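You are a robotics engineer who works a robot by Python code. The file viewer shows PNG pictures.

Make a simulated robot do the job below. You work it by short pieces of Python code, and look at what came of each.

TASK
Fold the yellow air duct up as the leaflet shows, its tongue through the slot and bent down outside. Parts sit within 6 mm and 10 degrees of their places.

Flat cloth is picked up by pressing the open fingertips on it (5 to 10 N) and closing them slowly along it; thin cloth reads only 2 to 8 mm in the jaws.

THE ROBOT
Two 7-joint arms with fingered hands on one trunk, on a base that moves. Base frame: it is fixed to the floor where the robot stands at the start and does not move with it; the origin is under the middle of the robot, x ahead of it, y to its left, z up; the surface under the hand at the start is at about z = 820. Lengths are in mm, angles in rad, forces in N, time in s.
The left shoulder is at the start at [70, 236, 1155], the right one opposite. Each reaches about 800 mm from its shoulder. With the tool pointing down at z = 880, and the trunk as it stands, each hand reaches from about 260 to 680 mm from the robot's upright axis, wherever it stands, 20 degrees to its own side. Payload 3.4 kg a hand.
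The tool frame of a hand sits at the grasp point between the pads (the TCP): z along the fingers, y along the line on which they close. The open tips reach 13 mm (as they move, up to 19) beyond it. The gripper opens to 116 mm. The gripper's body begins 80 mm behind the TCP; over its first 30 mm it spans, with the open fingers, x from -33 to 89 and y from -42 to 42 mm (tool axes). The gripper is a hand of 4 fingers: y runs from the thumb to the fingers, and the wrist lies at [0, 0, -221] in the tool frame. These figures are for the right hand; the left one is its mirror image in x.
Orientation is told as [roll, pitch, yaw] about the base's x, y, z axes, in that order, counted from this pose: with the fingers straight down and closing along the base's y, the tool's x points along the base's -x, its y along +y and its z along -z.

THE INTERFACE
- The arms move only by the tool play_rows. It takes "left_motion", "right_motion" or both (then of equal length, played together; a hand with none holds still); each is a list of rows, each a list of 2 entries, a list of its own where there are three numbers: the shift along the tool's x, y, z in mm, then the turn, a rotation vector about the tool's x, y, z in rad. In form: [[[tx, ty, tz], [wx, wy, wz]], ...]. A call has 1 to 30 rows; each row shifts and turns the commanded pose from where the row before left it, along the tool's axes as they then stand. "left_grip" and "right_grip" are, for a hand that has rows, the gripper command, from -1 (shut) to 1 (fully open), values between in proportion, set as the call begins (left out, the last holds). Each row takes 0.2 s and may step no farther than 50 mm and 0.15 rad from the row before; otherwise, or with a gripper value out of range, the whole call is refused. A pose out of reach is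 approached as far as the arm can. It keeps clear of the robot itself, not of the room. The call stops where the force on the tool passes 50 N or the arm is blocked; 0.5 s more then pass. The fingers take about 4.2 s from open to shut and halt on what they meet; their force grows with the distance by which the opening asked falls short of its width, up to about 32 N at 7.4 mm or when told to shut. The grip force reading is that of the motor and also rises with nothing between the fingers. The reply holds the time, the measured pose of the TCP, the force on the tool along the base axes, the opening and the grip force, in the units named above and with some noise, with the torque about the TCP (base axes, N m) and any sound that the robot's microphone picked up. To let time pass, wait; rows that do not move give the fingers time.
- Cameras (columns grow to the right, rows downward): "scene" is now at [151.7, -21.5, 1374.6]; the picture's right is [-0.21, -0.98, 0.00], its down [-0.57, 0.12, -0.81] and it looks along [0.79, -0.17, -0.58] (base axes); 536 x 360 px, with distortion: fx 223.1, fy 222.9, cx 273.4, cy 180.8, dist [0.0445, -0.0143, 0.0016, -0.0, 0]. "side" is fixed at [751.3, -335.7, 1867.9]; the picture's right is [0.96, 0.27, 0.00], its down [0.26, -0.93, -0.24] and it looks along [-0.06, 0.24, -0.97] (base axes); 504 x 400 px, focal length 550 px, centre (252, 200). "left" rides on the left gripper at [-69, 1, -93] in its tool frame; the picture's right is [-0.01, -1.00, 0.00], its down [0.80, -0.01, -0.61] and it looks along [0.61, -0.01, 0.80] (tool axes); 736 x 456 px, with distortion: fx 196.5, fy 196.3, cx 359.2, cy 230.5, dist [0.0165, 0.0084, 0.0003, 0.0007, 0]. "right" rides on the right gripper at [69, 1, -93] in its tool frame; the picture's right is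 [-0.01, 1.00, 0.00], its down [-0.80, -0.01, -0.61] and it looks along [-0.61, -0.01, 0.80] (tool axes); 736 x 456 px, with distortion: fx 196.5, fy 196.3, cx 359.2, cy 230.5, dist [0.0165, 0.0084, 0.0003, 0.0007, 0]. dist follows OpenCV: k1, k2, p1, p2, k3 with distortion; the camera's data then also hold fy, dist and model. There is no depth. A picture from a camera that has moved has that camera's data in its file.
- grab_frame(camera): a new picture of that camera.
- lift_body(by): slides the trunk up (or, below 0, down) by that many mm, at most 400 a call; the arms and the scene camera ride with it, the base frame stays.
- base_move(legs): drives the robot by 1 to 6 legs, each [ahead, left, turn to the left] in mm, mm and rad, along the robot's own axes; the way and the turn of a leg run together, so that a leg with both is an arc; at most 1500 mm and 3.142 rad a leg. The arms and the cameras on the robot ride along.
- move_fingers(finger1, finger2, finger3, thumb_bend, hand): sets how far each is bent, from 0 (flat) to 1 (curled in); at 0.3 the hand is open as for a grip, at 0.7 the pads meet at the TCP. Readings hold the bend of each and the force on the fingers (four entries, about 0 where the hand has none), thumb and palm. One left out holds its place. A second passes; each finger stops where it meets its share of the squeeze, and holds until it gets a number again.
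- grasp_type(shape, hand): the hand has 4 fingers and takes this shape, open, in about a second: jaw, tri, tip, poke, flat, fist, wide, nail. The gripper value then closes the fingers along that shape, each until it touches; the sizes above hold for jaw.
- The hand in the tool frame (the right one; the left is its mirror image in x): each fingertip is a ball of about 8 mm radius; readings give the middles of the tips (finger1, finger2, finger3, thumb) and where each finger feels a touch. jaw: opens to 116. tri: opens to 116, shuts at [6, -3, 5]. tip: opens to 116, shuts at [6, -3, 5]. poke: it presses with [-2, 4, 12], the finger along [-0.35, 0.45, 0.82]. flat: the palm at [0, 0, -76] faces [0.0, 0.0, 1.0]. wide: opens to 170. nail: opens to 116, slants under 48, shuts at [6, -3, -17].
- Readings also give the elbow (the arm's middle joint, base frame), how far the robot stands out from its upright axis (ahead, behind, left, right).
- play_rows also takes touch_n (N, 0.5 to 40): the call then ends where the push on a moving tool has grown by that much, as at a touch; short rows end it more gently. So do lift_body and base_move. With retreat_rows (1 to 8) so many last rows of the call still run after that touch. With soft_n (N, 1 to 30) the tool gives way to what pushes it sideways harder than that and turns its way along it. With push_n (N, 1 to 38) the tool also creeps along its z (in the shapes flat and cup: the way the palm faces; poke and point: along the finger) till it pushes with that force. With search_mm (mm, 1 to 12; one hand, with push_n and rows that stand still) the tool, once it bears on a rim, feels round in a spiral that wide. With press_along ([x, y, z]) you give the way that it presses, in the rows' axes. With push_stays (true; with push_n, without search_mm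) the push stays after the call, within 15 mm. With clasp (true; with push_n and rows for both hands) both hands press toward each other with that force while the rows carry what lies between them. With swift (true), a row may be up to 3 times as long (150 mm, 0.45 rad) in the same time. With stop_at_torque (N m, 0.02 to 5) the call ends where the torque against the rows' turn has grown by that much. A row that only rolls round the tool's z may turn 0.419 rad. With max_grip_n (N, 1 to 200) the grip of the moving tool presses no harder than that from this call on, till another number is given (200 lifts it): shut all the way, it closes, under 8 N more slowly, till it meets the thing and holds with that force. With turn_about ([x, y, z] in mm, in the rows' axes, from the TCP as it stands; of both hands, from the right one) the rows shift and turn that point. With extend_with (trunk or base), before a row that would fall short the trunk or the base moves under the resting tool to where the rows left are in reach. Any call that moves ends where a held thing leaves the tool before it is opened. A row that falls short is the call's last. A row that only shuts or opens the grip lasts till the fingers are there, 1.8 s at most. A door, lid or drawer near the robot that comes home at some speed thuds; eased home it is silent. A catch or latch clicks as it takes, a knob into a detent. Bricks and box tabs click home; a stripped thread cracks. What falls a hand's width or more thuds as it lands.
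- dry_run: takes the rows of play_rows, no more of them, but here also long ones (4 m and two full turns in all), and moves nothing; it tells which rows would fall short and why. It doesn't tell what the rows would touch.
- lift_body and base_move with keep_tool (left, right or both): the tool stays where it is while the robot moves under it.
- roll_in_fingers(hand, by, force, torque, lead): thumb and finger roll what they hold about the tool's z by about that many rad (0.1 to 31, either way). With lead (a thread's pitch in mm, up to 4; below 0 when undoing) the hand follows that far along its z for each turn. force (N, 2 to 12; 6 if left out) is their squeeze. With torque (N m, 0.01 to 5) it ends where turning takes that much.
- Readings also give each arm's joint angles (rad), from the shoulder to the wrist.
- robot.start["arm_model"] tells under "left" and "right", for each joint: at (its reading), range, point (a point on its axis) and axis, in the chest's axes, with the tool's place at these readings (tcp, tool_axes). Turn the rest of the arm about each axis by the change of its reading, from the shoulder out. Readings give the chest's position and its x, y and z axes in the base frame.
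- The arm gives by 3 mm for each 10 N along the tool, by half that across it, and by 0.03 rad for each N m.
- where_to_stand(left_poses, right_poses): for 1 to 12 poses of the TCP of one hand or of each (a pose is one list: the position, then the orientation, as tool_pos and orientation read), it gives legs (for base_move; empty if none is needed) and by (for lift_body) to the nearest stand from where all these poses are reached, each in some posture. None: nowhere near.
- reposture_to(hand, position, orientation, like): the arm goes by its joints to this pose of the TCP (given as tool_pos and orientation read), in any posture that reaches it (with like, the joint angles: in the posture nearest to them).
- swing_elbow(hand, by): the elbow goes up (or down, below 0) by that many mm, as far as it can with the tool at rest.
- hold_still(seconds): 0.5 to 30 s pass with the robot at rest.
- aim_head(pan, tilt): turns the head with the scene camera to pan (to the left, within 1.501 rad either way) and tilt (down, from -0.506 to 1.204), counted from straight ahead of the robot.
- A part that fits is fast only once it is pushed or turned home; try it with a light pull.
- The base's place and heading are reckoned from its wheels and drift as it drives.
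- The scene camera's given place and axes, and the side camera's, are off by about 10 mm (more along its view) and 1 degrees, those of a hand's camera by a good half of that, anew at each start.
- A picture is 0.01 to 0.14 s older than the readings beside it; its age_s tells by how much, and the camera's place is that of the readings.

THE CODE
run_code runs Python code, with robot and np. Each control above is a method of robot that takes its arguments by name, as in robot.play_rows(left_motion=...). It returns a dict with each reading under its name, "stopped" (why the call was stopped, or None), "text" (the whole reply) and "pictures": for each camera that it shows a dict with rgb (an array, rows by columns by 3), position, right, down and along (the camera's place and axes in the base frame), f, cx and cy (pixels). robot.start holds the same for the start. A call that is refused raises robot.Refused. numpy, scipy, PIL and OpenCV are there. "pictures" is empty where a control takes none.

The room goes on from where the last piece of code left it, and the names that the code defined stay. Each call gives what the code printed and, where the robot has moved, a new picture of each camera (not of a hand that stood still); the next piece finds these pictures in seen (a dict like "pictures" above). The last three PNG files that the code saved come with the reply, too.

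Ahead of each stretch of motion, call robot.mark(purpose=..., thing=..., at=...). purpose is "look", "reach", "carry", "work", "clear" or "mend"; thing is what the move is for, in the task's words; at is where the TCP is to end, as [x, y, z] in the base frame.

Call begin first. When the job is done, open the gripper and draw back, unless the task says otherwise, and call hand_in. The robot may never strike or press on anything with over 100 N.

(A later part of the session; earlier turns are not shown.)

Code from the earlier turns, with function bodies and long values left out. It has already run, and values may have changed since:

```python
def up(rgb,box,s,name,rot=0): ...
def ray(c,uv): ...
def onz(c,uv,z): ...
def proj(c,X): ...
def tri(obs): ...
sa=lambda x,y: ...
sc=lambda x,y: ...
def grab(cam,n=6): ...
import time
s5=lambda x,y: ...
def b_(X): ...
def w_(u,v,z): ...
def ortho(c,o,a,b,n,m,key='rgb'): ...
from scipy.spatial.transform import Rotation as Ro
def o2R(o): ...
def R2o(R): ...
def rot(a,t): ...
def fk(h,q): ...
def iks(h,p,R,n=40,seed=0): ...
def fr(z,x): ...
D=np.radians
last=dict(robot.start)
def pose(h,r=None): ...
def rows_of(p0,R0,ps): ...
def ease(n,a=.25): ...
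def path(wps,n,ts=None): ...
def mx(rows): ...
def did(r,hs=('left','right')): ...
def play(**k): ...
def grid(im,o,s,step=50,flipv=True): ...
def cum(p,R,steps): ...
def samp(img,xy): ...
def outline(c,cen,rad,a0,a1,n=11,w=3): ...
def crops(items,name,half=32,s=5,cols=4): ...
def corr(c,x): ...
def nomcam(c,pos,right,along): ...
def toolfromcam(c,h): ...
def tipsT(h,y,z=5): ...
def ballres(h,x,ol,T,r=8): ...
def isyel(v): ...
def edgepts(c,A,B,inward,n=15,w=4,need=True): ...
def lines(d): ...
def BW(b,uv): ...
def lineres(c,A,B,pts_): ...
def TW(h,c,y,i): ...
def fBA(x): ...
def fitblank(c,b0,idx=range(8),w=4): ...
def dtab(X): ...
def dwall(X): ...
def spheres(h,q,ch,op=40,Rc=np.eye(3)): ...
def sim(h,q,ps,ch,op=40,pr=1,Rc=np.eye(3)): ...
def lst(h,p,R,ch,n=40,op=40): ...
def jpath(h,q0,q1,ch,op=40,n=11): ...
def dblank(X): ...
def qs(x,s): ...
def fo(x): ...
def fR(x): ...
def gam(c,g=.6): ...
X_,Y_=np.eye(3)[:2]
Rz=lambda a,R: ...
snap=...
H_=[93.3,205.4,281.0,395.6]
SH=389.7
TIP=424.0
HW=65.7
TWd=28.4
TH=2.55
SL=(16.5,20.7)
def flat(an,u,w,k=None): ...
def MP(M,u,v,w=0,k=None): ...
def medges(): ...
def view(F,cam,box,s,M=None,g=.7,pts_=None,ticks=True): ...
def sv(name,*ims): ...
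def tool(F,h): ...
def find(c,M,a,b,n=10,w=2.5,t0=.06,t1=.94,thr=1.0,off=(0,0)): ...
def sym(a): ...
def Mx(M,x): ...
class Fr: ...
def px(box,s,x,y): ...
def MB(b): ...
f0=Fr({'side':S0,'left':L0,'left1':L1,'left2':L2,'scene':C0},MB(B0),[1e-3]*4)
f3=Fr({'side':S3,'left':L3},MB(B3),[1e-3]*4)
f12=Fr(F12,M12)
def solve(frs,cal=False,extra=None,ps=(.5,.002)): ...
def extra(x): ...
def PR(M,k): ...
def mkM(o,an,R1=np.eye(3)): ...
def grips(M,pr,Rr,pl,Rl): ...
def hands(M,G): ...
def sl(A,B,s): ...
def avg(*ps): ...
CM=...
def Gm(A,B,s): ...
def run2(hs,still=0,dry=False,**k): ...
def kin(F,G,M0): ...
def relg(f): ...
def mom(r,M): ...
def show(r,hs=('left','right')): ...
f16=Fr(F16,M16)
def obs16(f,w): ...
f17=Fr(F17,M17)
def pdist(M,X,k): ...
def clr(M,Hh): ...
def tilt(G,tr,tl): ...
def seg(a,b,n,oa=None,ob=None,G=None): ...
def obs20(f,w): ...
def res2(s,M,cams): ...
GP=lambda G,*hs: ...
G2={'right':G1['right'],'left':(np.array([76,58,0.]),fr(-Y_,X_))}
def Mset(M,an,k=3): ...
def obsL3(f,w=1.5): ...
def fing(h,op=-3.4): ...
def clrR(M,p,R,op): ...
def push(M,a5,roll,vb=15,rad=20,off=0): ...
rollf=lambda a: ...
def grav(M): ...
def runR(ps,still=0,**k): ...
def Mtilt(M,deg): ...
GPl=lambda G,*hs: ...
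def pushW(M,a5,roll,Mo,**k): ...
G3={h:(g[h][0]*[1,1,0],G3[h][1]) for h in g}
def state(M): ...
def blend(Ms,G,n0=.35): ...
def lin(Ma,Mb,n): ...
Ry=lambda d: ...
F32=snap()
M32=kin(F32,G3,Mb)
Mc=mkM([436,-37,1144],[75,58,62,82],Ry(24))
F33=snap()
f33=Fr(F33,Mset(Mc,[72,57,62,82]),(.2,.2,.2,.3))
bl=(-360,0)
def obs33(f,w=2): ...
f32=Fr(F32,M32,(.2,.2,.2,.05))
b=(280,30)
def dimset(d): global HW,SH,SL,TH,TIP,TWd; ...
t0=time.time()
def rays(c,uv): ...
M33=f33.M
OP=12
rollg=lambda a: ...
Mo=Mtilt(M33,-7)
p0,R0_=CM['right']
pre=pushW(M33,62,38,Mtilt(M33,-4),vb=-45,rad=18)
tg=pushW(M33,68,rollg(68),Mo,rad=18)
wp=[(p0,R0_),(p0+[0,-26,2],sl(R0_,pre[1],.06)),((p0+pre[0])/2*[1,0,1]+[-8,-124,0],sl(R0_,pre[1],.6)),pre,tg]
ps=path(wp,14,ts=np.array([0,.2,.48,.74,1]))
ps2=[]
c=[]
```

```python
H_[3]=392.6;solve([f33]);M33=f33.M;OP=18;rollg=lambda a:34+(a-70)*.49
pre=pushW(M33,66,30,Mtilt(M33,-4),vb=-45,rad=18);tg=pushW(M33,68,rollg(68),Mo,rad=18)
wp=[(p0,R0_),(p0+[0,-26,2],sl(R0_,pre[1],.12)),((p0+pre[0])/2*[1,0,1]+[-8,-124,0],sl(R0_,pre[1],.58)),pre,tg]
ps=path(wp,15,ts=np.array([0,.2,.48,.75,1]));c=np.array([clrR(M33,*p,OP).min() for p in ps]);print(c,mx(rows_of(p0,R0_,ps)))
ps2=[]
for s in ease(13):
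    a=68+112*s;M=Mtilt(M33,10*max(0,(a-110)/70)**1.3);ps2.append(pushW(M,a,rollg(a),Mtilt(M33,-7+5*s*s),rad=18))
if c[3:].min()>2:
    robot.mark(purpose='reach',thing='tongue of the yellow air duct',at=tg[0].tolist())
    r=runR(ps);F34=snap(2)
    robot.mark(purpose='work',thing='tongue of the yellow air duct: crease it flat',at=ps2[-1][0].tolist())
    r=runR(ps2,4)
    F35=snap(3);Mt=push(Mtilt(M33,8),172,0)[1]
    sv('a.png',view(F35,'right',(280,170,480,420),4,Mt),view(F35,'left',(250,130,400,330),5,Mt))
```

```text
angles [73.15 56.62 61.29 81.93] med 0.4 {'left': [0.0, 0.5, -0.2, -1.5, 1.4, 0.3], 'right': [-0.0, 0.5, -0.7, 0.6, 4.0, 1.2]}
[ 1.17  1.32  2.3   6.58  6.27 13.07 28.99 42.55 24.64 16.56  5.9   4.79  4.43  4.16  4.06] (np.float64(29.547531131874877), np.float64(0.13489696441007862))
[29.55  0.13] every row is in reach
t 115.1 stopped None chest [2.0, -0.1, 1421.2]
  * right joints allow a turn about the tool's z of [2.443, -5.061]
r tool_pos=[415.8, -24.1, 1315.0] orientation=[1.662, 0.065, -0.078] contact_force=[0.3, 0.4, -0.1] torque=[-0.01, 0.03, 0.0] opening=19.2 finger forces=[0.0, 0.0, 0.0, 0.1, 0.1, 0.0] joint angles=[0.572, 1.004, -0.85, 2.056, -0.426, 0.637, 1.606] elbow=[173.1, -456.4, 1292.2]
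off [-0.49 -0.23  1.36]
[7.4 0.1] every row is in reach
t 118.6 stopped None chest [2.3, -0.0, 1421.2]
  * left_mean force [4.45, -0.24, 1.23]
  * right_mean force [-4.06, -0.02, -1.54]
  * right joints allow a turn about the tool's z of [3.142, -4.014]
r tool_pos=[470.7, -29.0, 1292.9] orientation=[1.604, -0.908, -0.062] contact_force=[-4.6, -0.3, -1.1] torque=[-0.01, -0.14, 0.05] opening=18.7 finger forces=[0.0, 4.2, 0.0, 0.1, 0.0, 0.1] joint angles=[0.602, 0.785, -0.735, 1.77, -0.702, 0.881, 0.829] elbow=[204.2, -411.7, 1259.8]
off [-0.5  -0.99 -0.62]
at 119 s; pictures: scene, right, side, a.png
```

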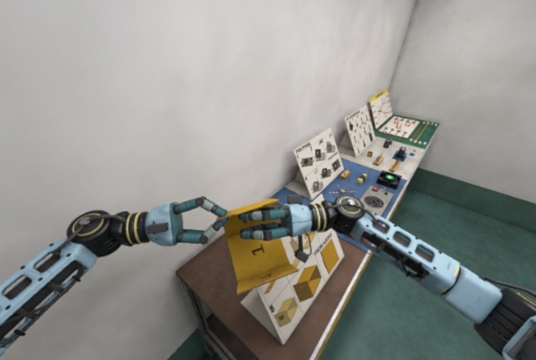

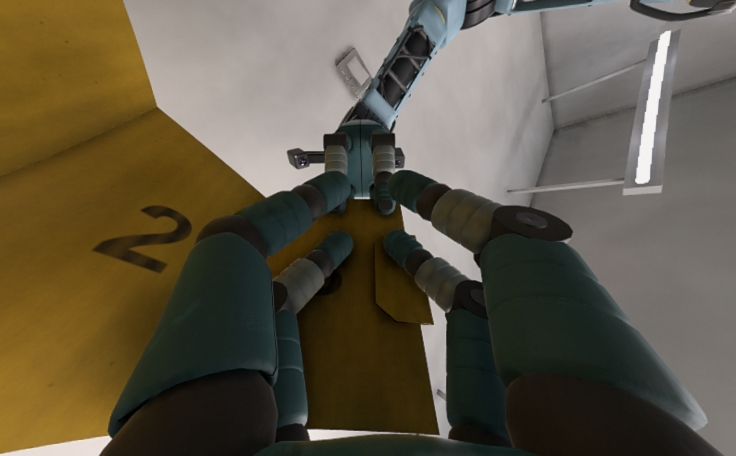

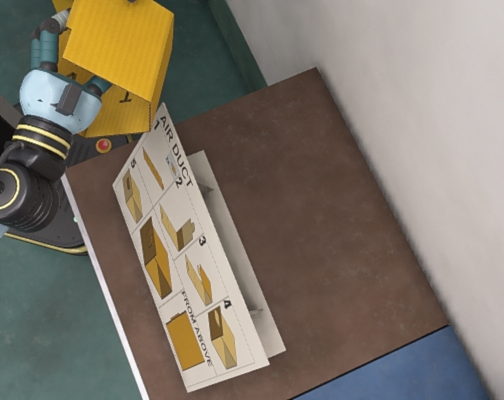

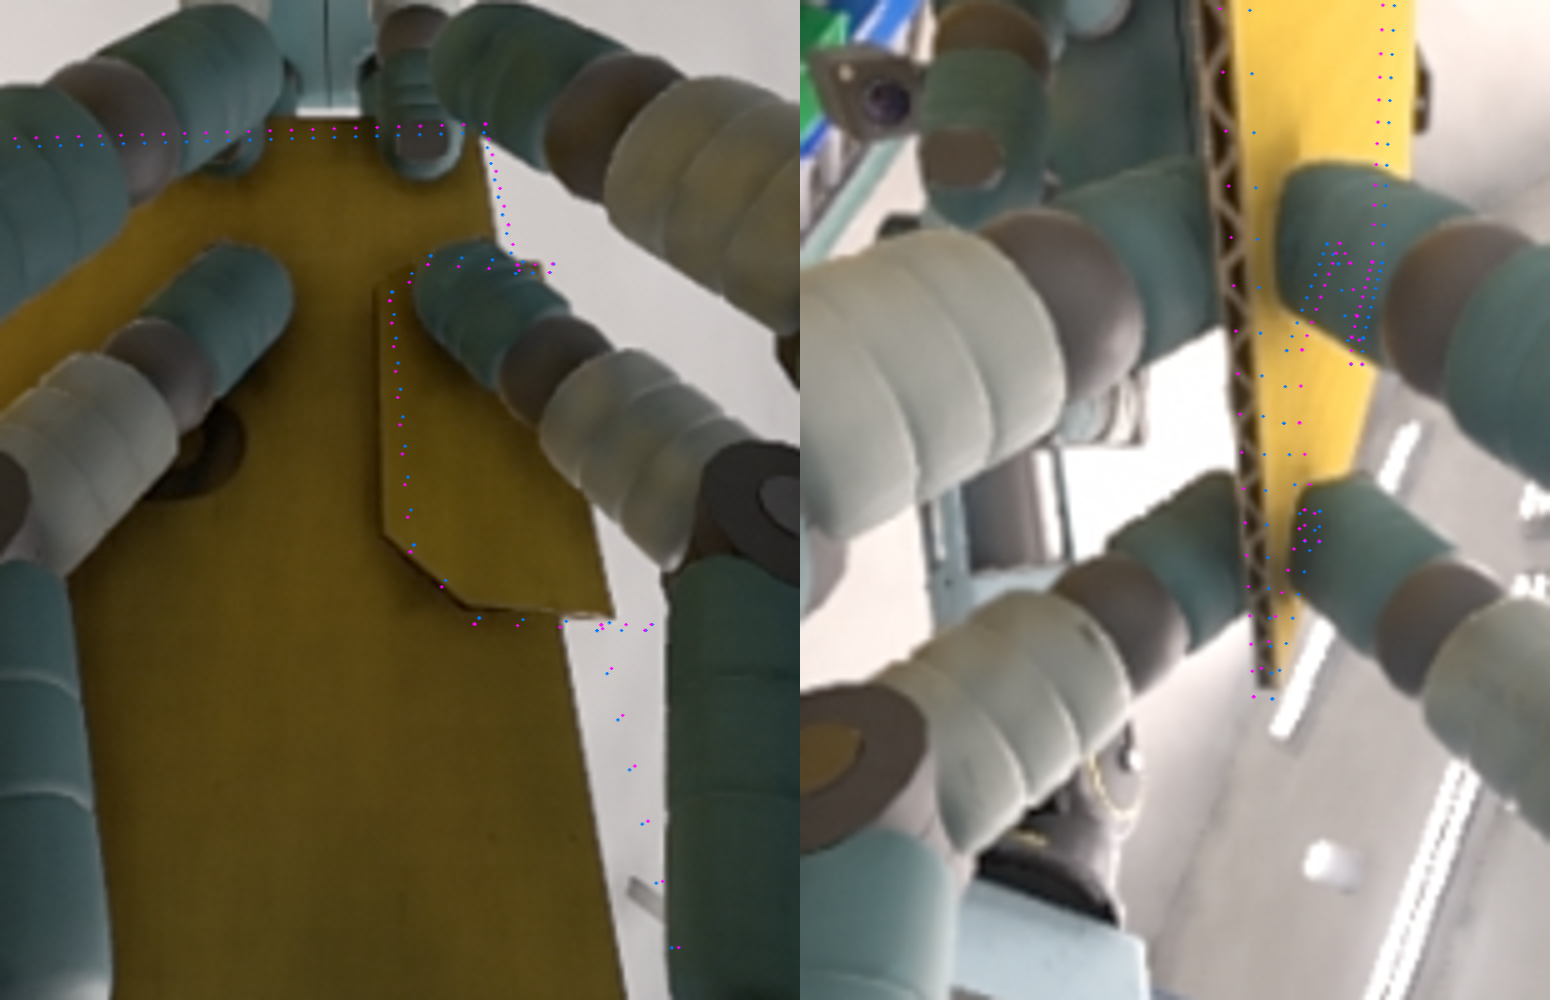

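```python
import inspect
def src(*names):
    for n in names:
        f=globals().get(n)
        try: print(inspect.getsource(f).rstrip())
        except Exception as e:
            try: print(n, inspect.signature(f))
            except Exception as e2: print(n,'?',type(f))
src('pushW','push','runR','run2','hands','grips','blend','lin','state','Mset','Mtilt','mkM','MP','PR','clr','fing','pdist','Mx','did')
```

```text
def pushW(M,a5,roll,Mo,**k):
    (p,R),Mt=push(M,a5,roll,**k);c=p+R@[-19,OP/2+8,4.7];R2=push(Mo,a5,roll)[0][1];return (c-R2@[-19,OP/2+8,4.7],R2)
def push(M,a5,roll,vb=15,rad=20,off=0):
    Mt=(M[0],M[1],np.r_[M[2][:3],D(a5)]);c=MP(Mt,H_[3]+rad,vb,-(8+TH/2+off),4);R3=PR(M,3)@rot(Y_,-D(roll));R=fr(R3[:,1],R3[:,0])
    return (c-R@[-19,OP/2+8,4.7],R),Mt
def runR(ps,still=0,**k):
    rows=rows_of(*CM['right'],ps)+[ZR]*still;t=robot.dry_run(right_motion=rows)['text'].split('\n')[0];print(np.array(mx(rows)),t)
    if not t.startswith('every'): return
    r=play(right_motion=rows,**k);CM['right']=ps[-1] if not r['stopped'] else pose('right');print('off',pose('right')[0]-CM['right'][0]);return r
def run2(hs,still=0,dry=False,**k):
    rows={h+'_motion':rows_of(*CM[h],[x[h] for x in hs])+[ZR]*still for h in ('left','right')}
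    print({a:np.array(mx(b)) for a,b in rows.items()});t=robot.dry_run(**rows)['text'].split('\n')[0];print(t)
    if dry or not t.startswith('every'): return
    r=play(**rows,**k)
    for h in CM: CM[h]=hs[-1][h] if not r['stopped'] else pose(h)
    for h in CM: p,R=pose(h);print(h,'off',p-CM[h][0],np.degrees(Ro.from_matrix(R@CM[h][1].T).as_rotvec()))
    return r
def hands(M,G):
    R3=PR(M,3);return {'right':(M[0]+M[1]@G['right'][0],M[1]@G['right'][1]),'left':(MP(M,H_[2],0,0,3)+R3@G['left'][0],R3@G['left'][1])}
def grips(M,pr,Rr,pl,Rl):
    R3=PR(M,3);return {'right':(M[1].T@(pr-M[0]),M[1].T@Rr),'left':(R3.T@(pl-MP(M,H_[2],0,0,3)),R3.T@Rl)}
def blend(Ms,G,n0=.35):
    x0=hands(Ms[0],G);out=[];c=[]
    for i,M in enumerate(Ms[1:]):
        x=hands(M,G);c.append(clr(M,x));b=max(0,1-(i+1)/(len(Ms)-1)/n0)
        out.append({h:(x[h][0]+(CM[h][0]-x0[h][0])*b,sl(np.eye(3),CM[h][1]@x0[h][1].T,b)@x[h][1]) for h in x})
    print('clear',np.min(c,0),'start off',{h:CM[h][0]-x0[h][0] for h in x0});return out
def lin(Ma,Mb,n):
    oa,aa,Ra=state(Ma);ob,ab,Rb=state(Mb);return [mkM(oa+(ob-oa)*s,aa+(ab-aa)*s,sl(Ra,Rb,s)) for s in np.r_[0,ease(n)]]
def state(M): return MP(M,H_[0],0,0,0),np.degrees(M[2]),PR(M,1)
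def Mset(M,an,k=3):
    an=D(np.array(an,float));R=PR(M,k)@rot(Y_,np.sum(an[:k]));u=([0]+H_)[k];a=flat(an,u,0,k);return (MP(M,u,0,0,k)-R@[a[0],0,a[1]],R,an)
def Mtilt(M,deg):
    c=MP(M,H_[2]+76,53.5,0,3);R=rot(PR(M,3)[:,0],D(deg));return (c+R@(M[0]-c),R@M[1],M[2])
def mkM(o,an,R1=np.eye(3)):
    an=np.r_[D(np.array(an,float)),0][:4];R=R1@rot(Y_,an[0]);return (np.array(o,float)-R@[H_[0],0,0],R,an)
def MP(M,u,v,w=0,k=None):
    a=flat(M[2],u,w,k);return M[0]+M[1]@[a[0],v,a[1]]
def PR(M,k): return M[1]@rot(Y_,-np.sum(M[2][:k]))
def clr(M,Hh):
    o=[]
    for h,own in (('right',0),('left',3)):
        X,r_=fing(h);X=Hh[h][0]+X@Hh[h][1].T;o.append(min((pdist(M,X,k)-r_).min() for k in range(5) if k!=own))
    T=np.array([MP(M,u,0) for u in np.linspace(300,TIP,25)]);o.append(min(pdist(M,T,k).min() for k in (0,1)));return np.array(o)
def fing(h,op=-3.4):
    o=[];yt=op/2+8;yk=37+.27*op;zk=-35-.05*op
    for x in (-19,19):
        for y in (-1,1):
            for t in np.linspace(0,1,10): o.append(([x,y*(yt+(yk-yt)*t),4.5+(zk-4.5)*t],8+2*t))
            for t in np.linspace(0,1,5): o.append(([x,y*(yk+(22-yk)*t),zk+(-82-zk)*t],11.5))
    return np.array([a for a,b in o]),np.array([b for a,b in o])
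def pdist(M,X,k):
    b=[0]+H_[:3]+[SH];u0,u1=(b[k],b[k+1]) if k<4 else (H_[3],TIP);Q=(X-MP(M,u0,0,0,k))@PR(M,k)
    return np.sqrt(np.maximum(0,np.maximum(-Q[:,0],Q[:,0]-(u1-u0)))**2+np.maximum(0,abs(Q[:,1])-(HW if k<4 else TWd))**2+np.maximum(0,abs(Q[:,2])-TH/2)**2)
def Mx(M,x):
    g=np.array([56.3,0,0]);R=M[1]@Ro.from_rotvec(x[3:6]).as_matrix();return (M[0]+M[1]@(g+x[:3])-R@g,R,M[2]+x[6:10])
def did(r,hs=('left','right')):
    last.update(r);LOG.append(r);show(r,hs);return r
at 119 s; pictures: none, as the robot has not moved
```

```python
F36=snap(4)
Mt=Mtilt(M33,10);Mt=(Mt[0],Mt[1],np.r_[Mt[2][:3],D(175)])
sv('a.png',view(F36,'left',(0,0,736,456),2,Mt))
sv('b.png',view(F36,'right',(0,0,736,456),2,Mt))
sv('c.png',view(F36,'scene',(100,0,436,250),3,Mt),view(F36,'side',(0,0,250,300),2.5,Mt))
print(CM)
```

```text
{'right': (array([ 471.2 ,  -28.01, 1293.52]), array([[-0.62, -0.79,  0.03],
       [ 0.04,  0.01,  1.  ],
       [-0.78,  0.62,  0.03]])), 'left': (array([ 487.05,   19.19, 1307.91]), array([[-0.81, -0.59,  0.  ],
       [ 0.  ,  0.  , -1.  ],
       [ 0.59, -0.81,  0.  ]]))}
at 119 s; pictures: a.png, b.png, c.png
```

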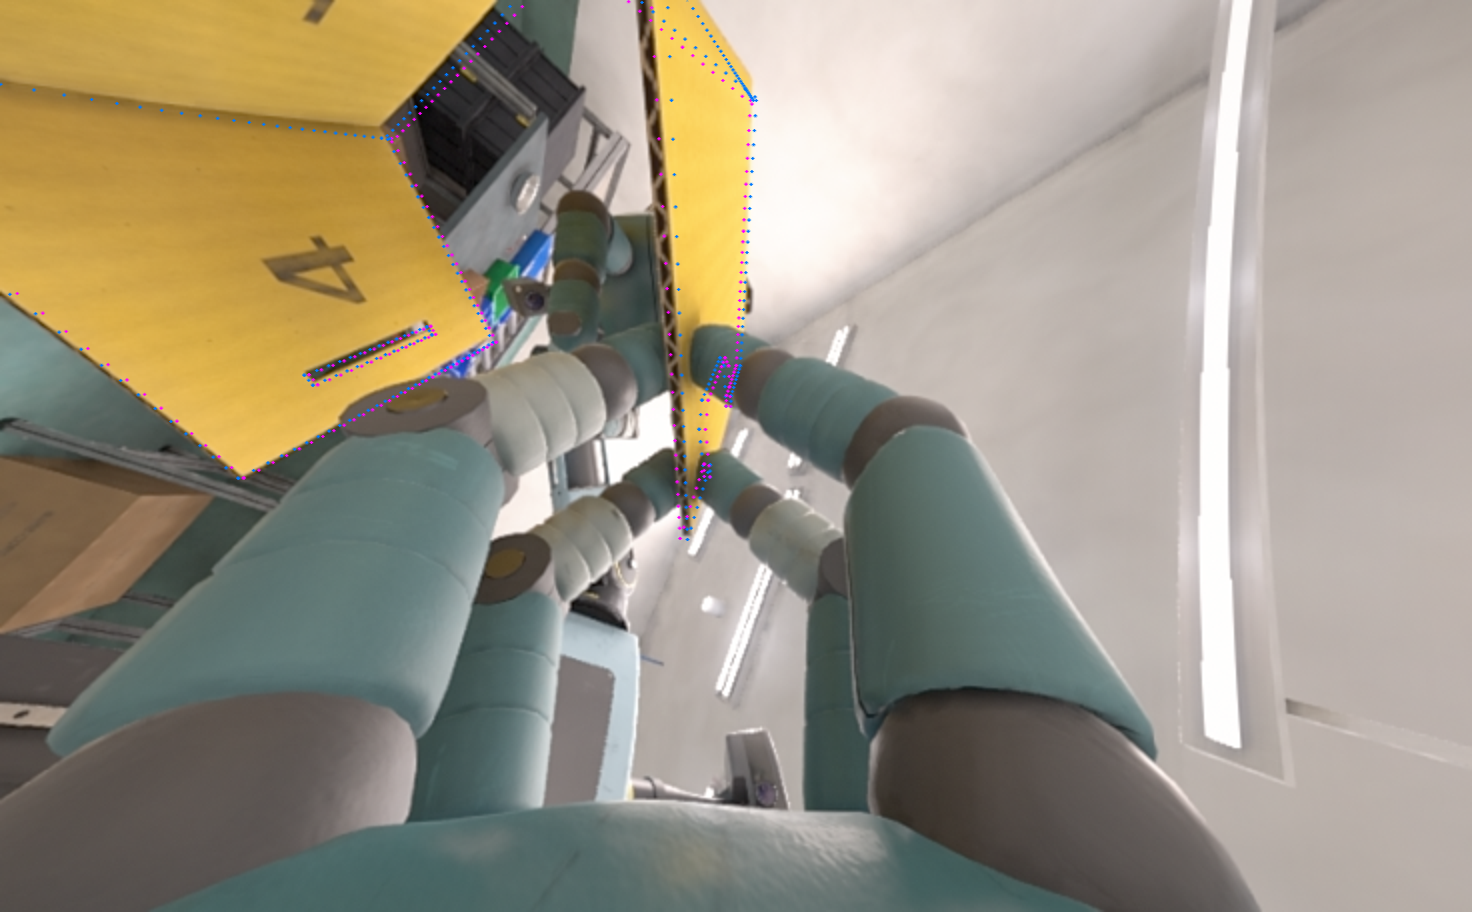

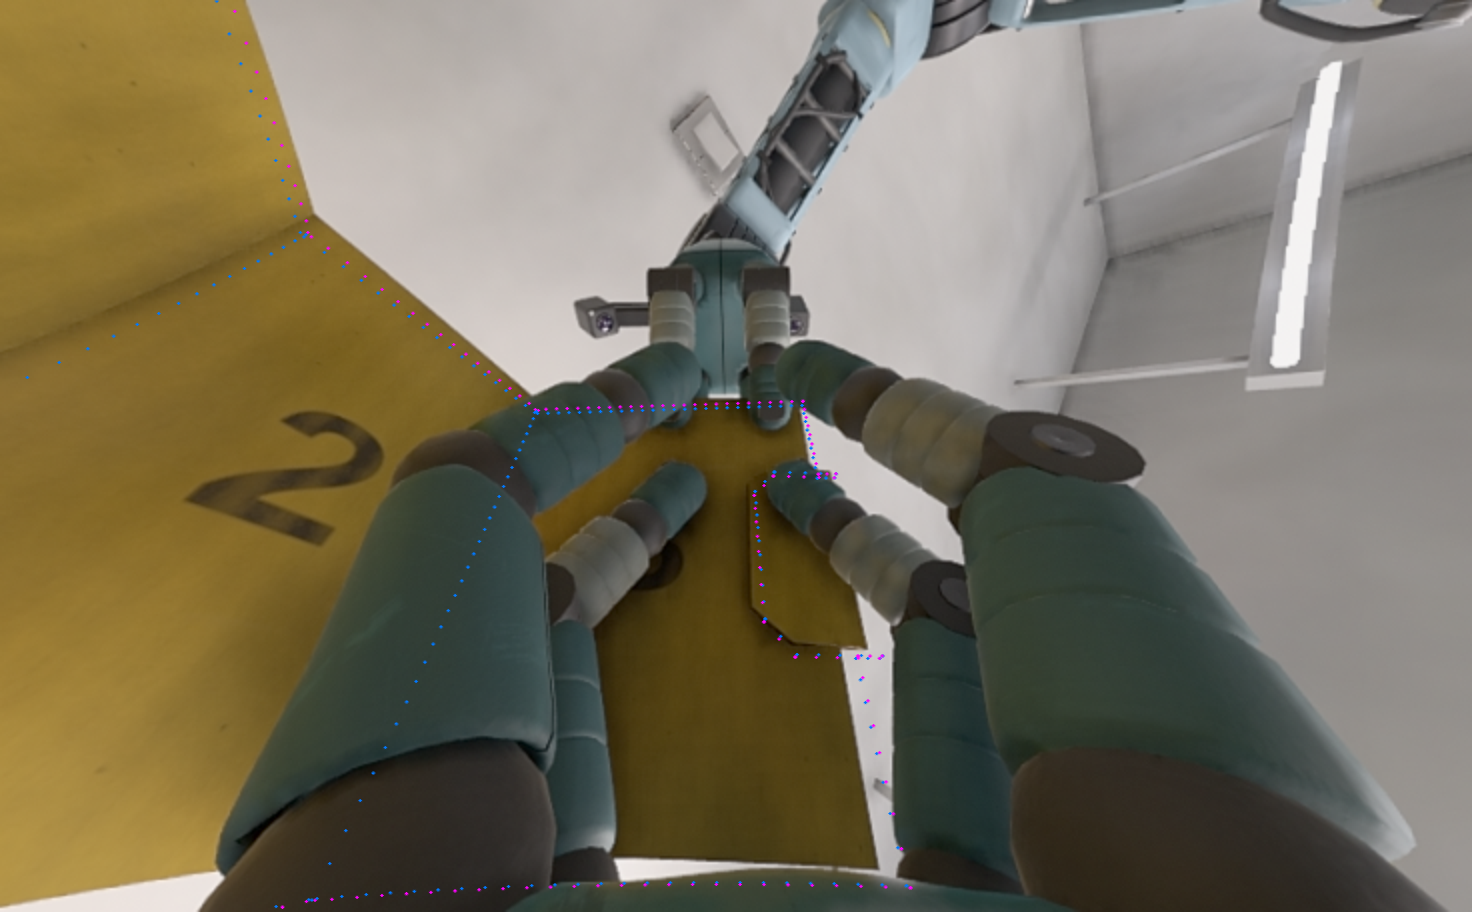

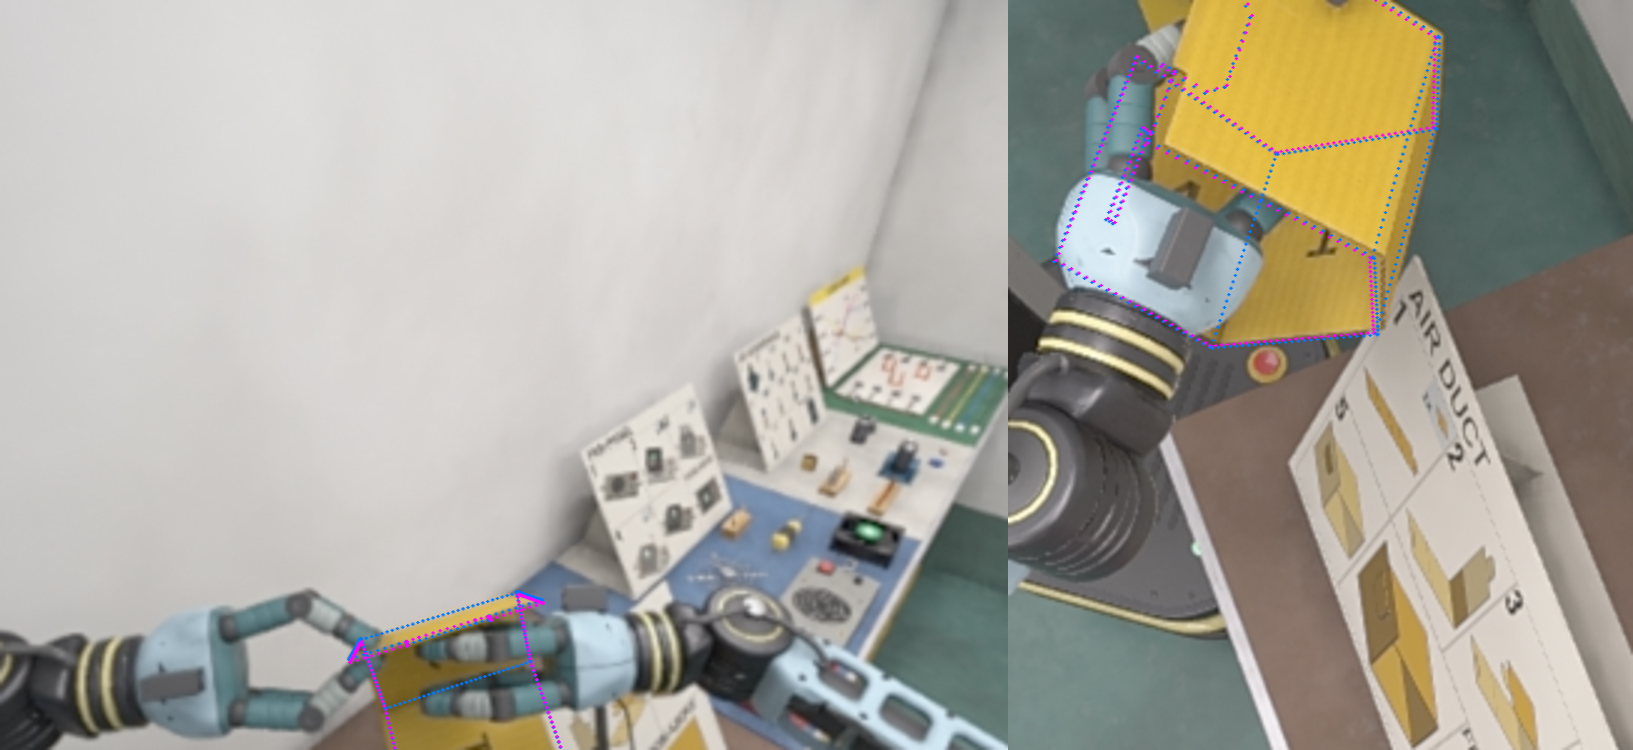

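```python
Mt=Mtilt(M33,11.5);Mt=(Mt[0],Mt[1],np.r_[Mt[2][:3],D(175)])
def obs36(f,w):
    obsL3(f)
    for a,b_2,k in [('(0,-W,t,0)','(H1,-W,t,0)',dict(t0=.5)),('(H1,-W,t,1)','(H2,-W,t,1)',{}),('(0,W,t,0)','(0,-W,t,0)',dict(t1=.25)),('(0,W,t,0)','(H1,W,t,0)',dict(t1=.7))]: f.e('left',a,b_2,w=w,**k)
    for a,b_2,k in [('(H3,-W,-t,3)','(SH,-W,-t,3)',dict(t0=.55,t1=.95)),('(H3,W,t,3)','(SH,W,t,3)',dict(t0=.65,t1=.75,n=3)),('(H2,W,t,2)','(H3,W,t,2)',dict(t0=.1,t1=.8)),('(H1,W,t,1)','(H2,W,t,1)',dict(t0=.6,t1=.95)),('(SH,-W,t,3)','(SH,-T,t,3)',{})]: f.e('right',a,b_2,w=w*1.5,**k)
f36=Fr(F36,Mt);f36.gp=GPl(G3,'left')
B=(0,0,736,456)
f36.p('right','(H2,W,t,1)',px(B,2,314,213),1.5);f36.p('right','(SH,-W,-t,3)',px(B,2,878,868),2);f36.p('left','(0,W,0,0)',px(B,2,243,476),1);f36.p('left','(H1,-W,t,0)',px(B,2,382,126),1.5);f36.p('left','(H3,-W,-t,3)',px(B,2,754,92),1.5)
solve([f36]);f36=Fr(F36,f36.M);f36.gp=GPl(G3,'left');obs36(f36,2.5);solve([f36]);g36=relg(f36);M36=f36.M
sv('a.png',view(F36,'left',(0,0,500,300),3,M36));sv('b.png',view(F36,'right',(0,0,500,456),2,M36))
print(pushW(M36,175,90,M33)[0],CM['right'][0],np.degrees(Ro.from_matrix(pushW(M36,175,90,M33)[1]@CM['right'][1].T).as_rotvec()))
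print('wall4 dir',-M36[1][:,0], 'p3',PR(M36,3)[:,0])
```

```text
angles [ 76.37  54.72  58.77 175.  ] med 0.28 {'left': [-0.1, -0.2, -0.0, 0.3, 0.0, -0.1], 'right': [0.1, 0.3, 0.0, -0.7, 0.4, -0.3]}
angles [ 72.63  56.17  60.52 175.  ] med 0.36 {'left': [0.1, 1.2, 0.1, -1.5, -2.3, 0.2], 'right': [-0.2, 1.0, -0.1, 0.2, -1.0, 1.2]}
right [  2.97  13.95 121.48] [  9.49 -99.33 -10.25]
left [77.02 55.34 -1.26] [-9.67 -1.96  0.41]
o [ 443.63  -63.39 1148.86] R1 [ -5.9  -24.89   8.09]
[ 474.58  -27.63 1291.17] [ 471.2   -28.01 1293.52] [-1.66 -2.07  1.16]
wall4 dir [-0.67  0.02  0.74] p3 [-0.78 -0.01  0.62]
at 119 s; pictures: a.png, b.png
```

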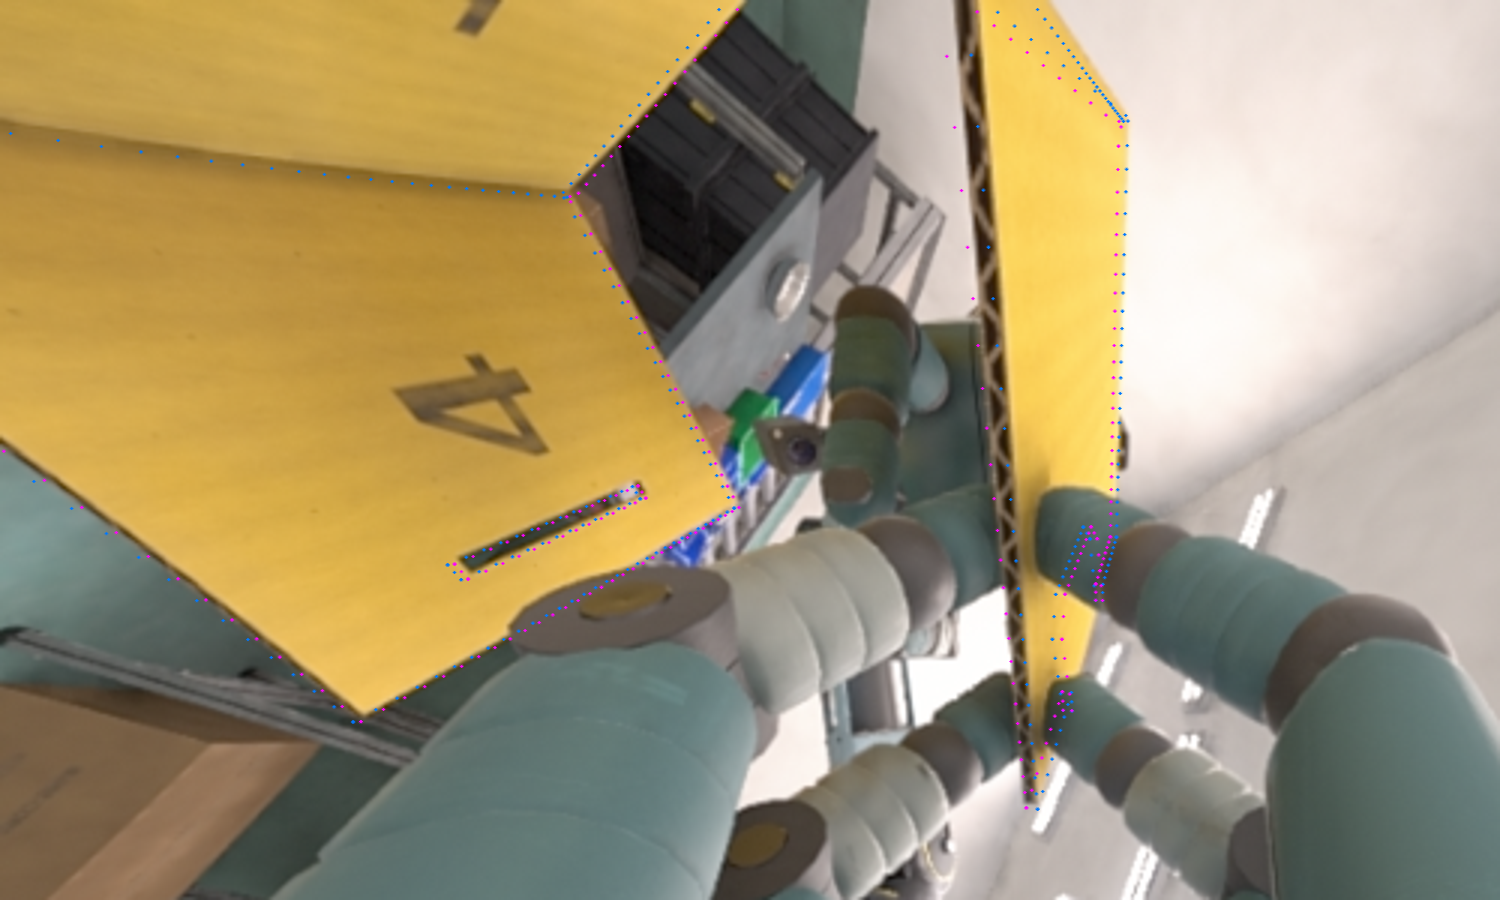

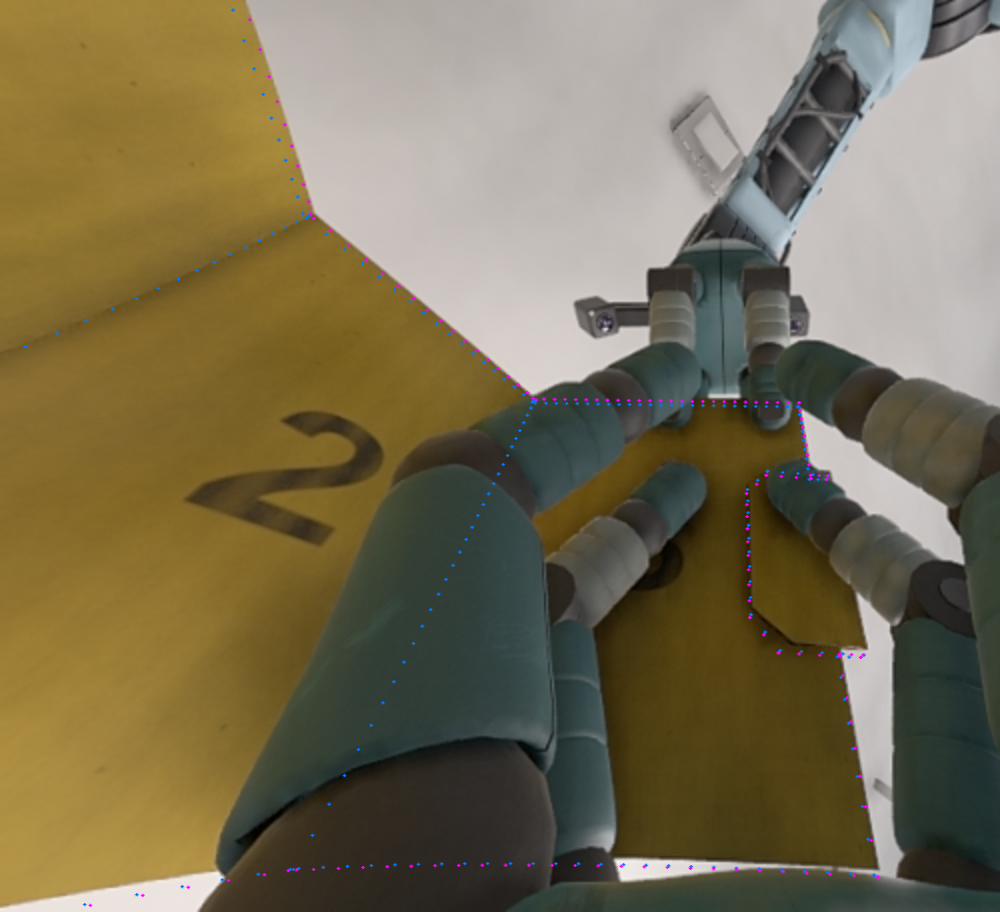

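```python
Mf=Mtilt(M33,9);Mf=(Mf[0],Mf[1],np.r_[Mf[2][:3],D(90)])
G4={'right':(np.array([H_[0]-31,-60.,0]),fr(Y_,-X_)),'left':G3['left']}
pg,Rg=hands(Mf,G4)['right'];V=Mf[1][:,1]
w1=pushW(Mf,148,86,M33,rad=20,vb=11);w2=pushW(Mf,118,78,M33,rad=21,vb=0);w3=pushW(Mf,84,68,M33,rad=27,vb=-26)
pre=(pg-V*34,Rg)
w4=(w3[0]-V*42+(pg-w3[0]-V*((pg-w3[0])@V))*.12,sl(w3[1],Rg,.22))
w5=(w3[0]+(pre[0]-w3[0])*.6-V*30,sl(w3[1],Rg,.68))
ps=path([CM['right'],w1,w2,w3,w4,w5,pre],22,ts=np.array([0,.1,.2,.33,.52,.78,1]))
for p,R in ps: print(p.round(1),clrR(Mf,p,R,22).round(1))
Q=sim('right',last['right_joint angles'],ps,np.array(last['chest position']),25,3)
print(mx(rows_of(*CM['right'],ps)))
```

```text
[ 470.7  -28.2 1293.1] [71.4 56.7 28.  -0.1 -9.3]
[ 469.   -28.9 1292. ] [70.  56.5 29.4  1.8 -9.3]
[ 466.1  -30.3 1290.6] [67.9 56.6 32.   4.8 -9.1]
[ 461.7  -33.  1289.7] [65.5 57.7 36.3  8.2 -8.9]
[ 455.2  -37.4 1290.5] [64.  61.  43.3 11.2 -8.4]
[ 446.9  -45.  1293.6] [57.8 67.2 53.6 14.  -8. ]
[ 437.9  -55.7 1298.8] [52.5 75.6 65.1 18.7 -1. ]
[ 431.6  -68.8 1303.4] [48.  82.4 74.2 22.9  4.7]
[ 431.8  -82.5 1302.7] [43.7 82.  76.9 22.7  5.5]
[ 433.   -97.4 1299.7] [40.4 80.3 81.  23.2 16. ]
[ 433.9 -111.  1295.3] [40.2 78.1 87.2 25.2 28.7]
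[ 433.9 -122.  1288.8] [37.8 76.  92.  32.6 40.1]
[ 433.8 -132.8 1276.8] [32.6 71.9 94.6 46.2 54.5]
[ 433.6 -142.2 1261.5] [26.4 64.1 97.3 62.2 71.2]
[ 433.3 -148.8 1245.4] [21.9 53.2 94.5 77.3 85.1]
[ 433.  -151.6 1231.1] [19.1 42.3 91.3 89.1 93.6]
[ 432.4 -153.1 1217.1] [ 18.   32.6  88.7  99.3 102.5]
[ 431.8 -154.  1205.6] [ 18.1  26.3  87.5 106.5 110.5]
[ 431.2 -154.4 1196.5] [ 18.4  23.9  87.3 111.1 117.2]
[ 430.7 -154.6 1189.9] [ 20.   23.9  87.7 114.5 122.2]
[ 430.4 -154.7 1186. ] [ 21.5  21.8  88.  116.6 125.2]
[ 430.3 -154.7 1184.7] [ 22.   20.9  88.2 117.3 126.3]
0 [ 0.61  0.77 -0.74  1.74 -0.7   0.9   0.83] err 0.000 elb [ 207. -412. 1262.] tab 391 leaf 155 wall 350
3 [ 0.61  0.8  -0.75  1.77 -0.7   0.91  0.86] err 0.000 elb [ 203. -419. 1266.] tab 391 leaf 156 wall 359
6 [ 0.56  0.94 -0.73  1.88 -0.6   0.89  1.05] err 0.000 elb [ 181. -446. 1284.] tab 412 leaf 178 wall 392
9 [ 0.54  1.07 -0.71  1.87 -0.48  0.97  1.22] err 0.000 elb [ 164. -467. 1307.] tab 414 leaf 197 wall 424
12 [ 0.57  1.15 -0.78  1.8  -0.42  1.06  1.51] err 0.000 elb [ 157. -477. 1323.] tab 397 leaf 194 wall 450
15 [ 0.61  1.14 -0.9   1.67 -0.42  1.15  1.85] err 0.000 elb [ 162. -474. 1321.] tab 349 leaf 175 wall 456
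18 [ 0.64  1.09 -0.98  1.58 -0.43  1.2   2.07] err 0.000 elb [ 170. -467. 1313.] tab 318 leaf 161 wall 458
21 [ 0.65  1.07 -1.01  1.55 -0.44  1.22  2.14] err 0.000 elb [ 173. -464. 1309.] tab 309 leaf 152 wall 459
(np.float64(17.994494648942133), np.float64(0.15582587630839603))
at 119 s; pictures: none, as the robot has not moved
```

```python
ps=path([CM['right'],w1,w2,w3,w4,w5,pre],24,ts=np.array([0,.1,.2,.33,.52,.78,1]))
robot.mark(purpose='reach',thing='panel 4 of the yellow air duct',at=pg.tolist())
r=runR(ps,still=1)
F37=snap(4)
sv('a.png',view(F37,'left',(0,0,500,300),3,Mf));sv('b.png',view(F37,'right',(0,0,736,456),2,Mf))
```

```text
[16.4   0.14] every row is in reach
t 123.8 stopped None chest [2.1, -0.6, 1421.2]
  * right joints allow a turn about the tool's z of [0.873, -5.585]
r tool_pos=[430.4, -155.4, 1184.3] orientation=[1.378, 0.824, -0.06] contact_force=[0.9, -0.2, -0.1] torque=[0.0, 0.03, 0.01] opening=19.2 finger forces=[0.0, 0.0, 0.0, 0.0, 0.0, 0.1] joint angles=[0.641, 1.086, -1.007, 1.566, -0.433, 1.21, 2.145] elbow=[173.3, -468.3, 1312.7]
off [ 0.06 -0.73 -0.4 ]
at 124 s; pictures: scene, right, side, a.png, b.png
```

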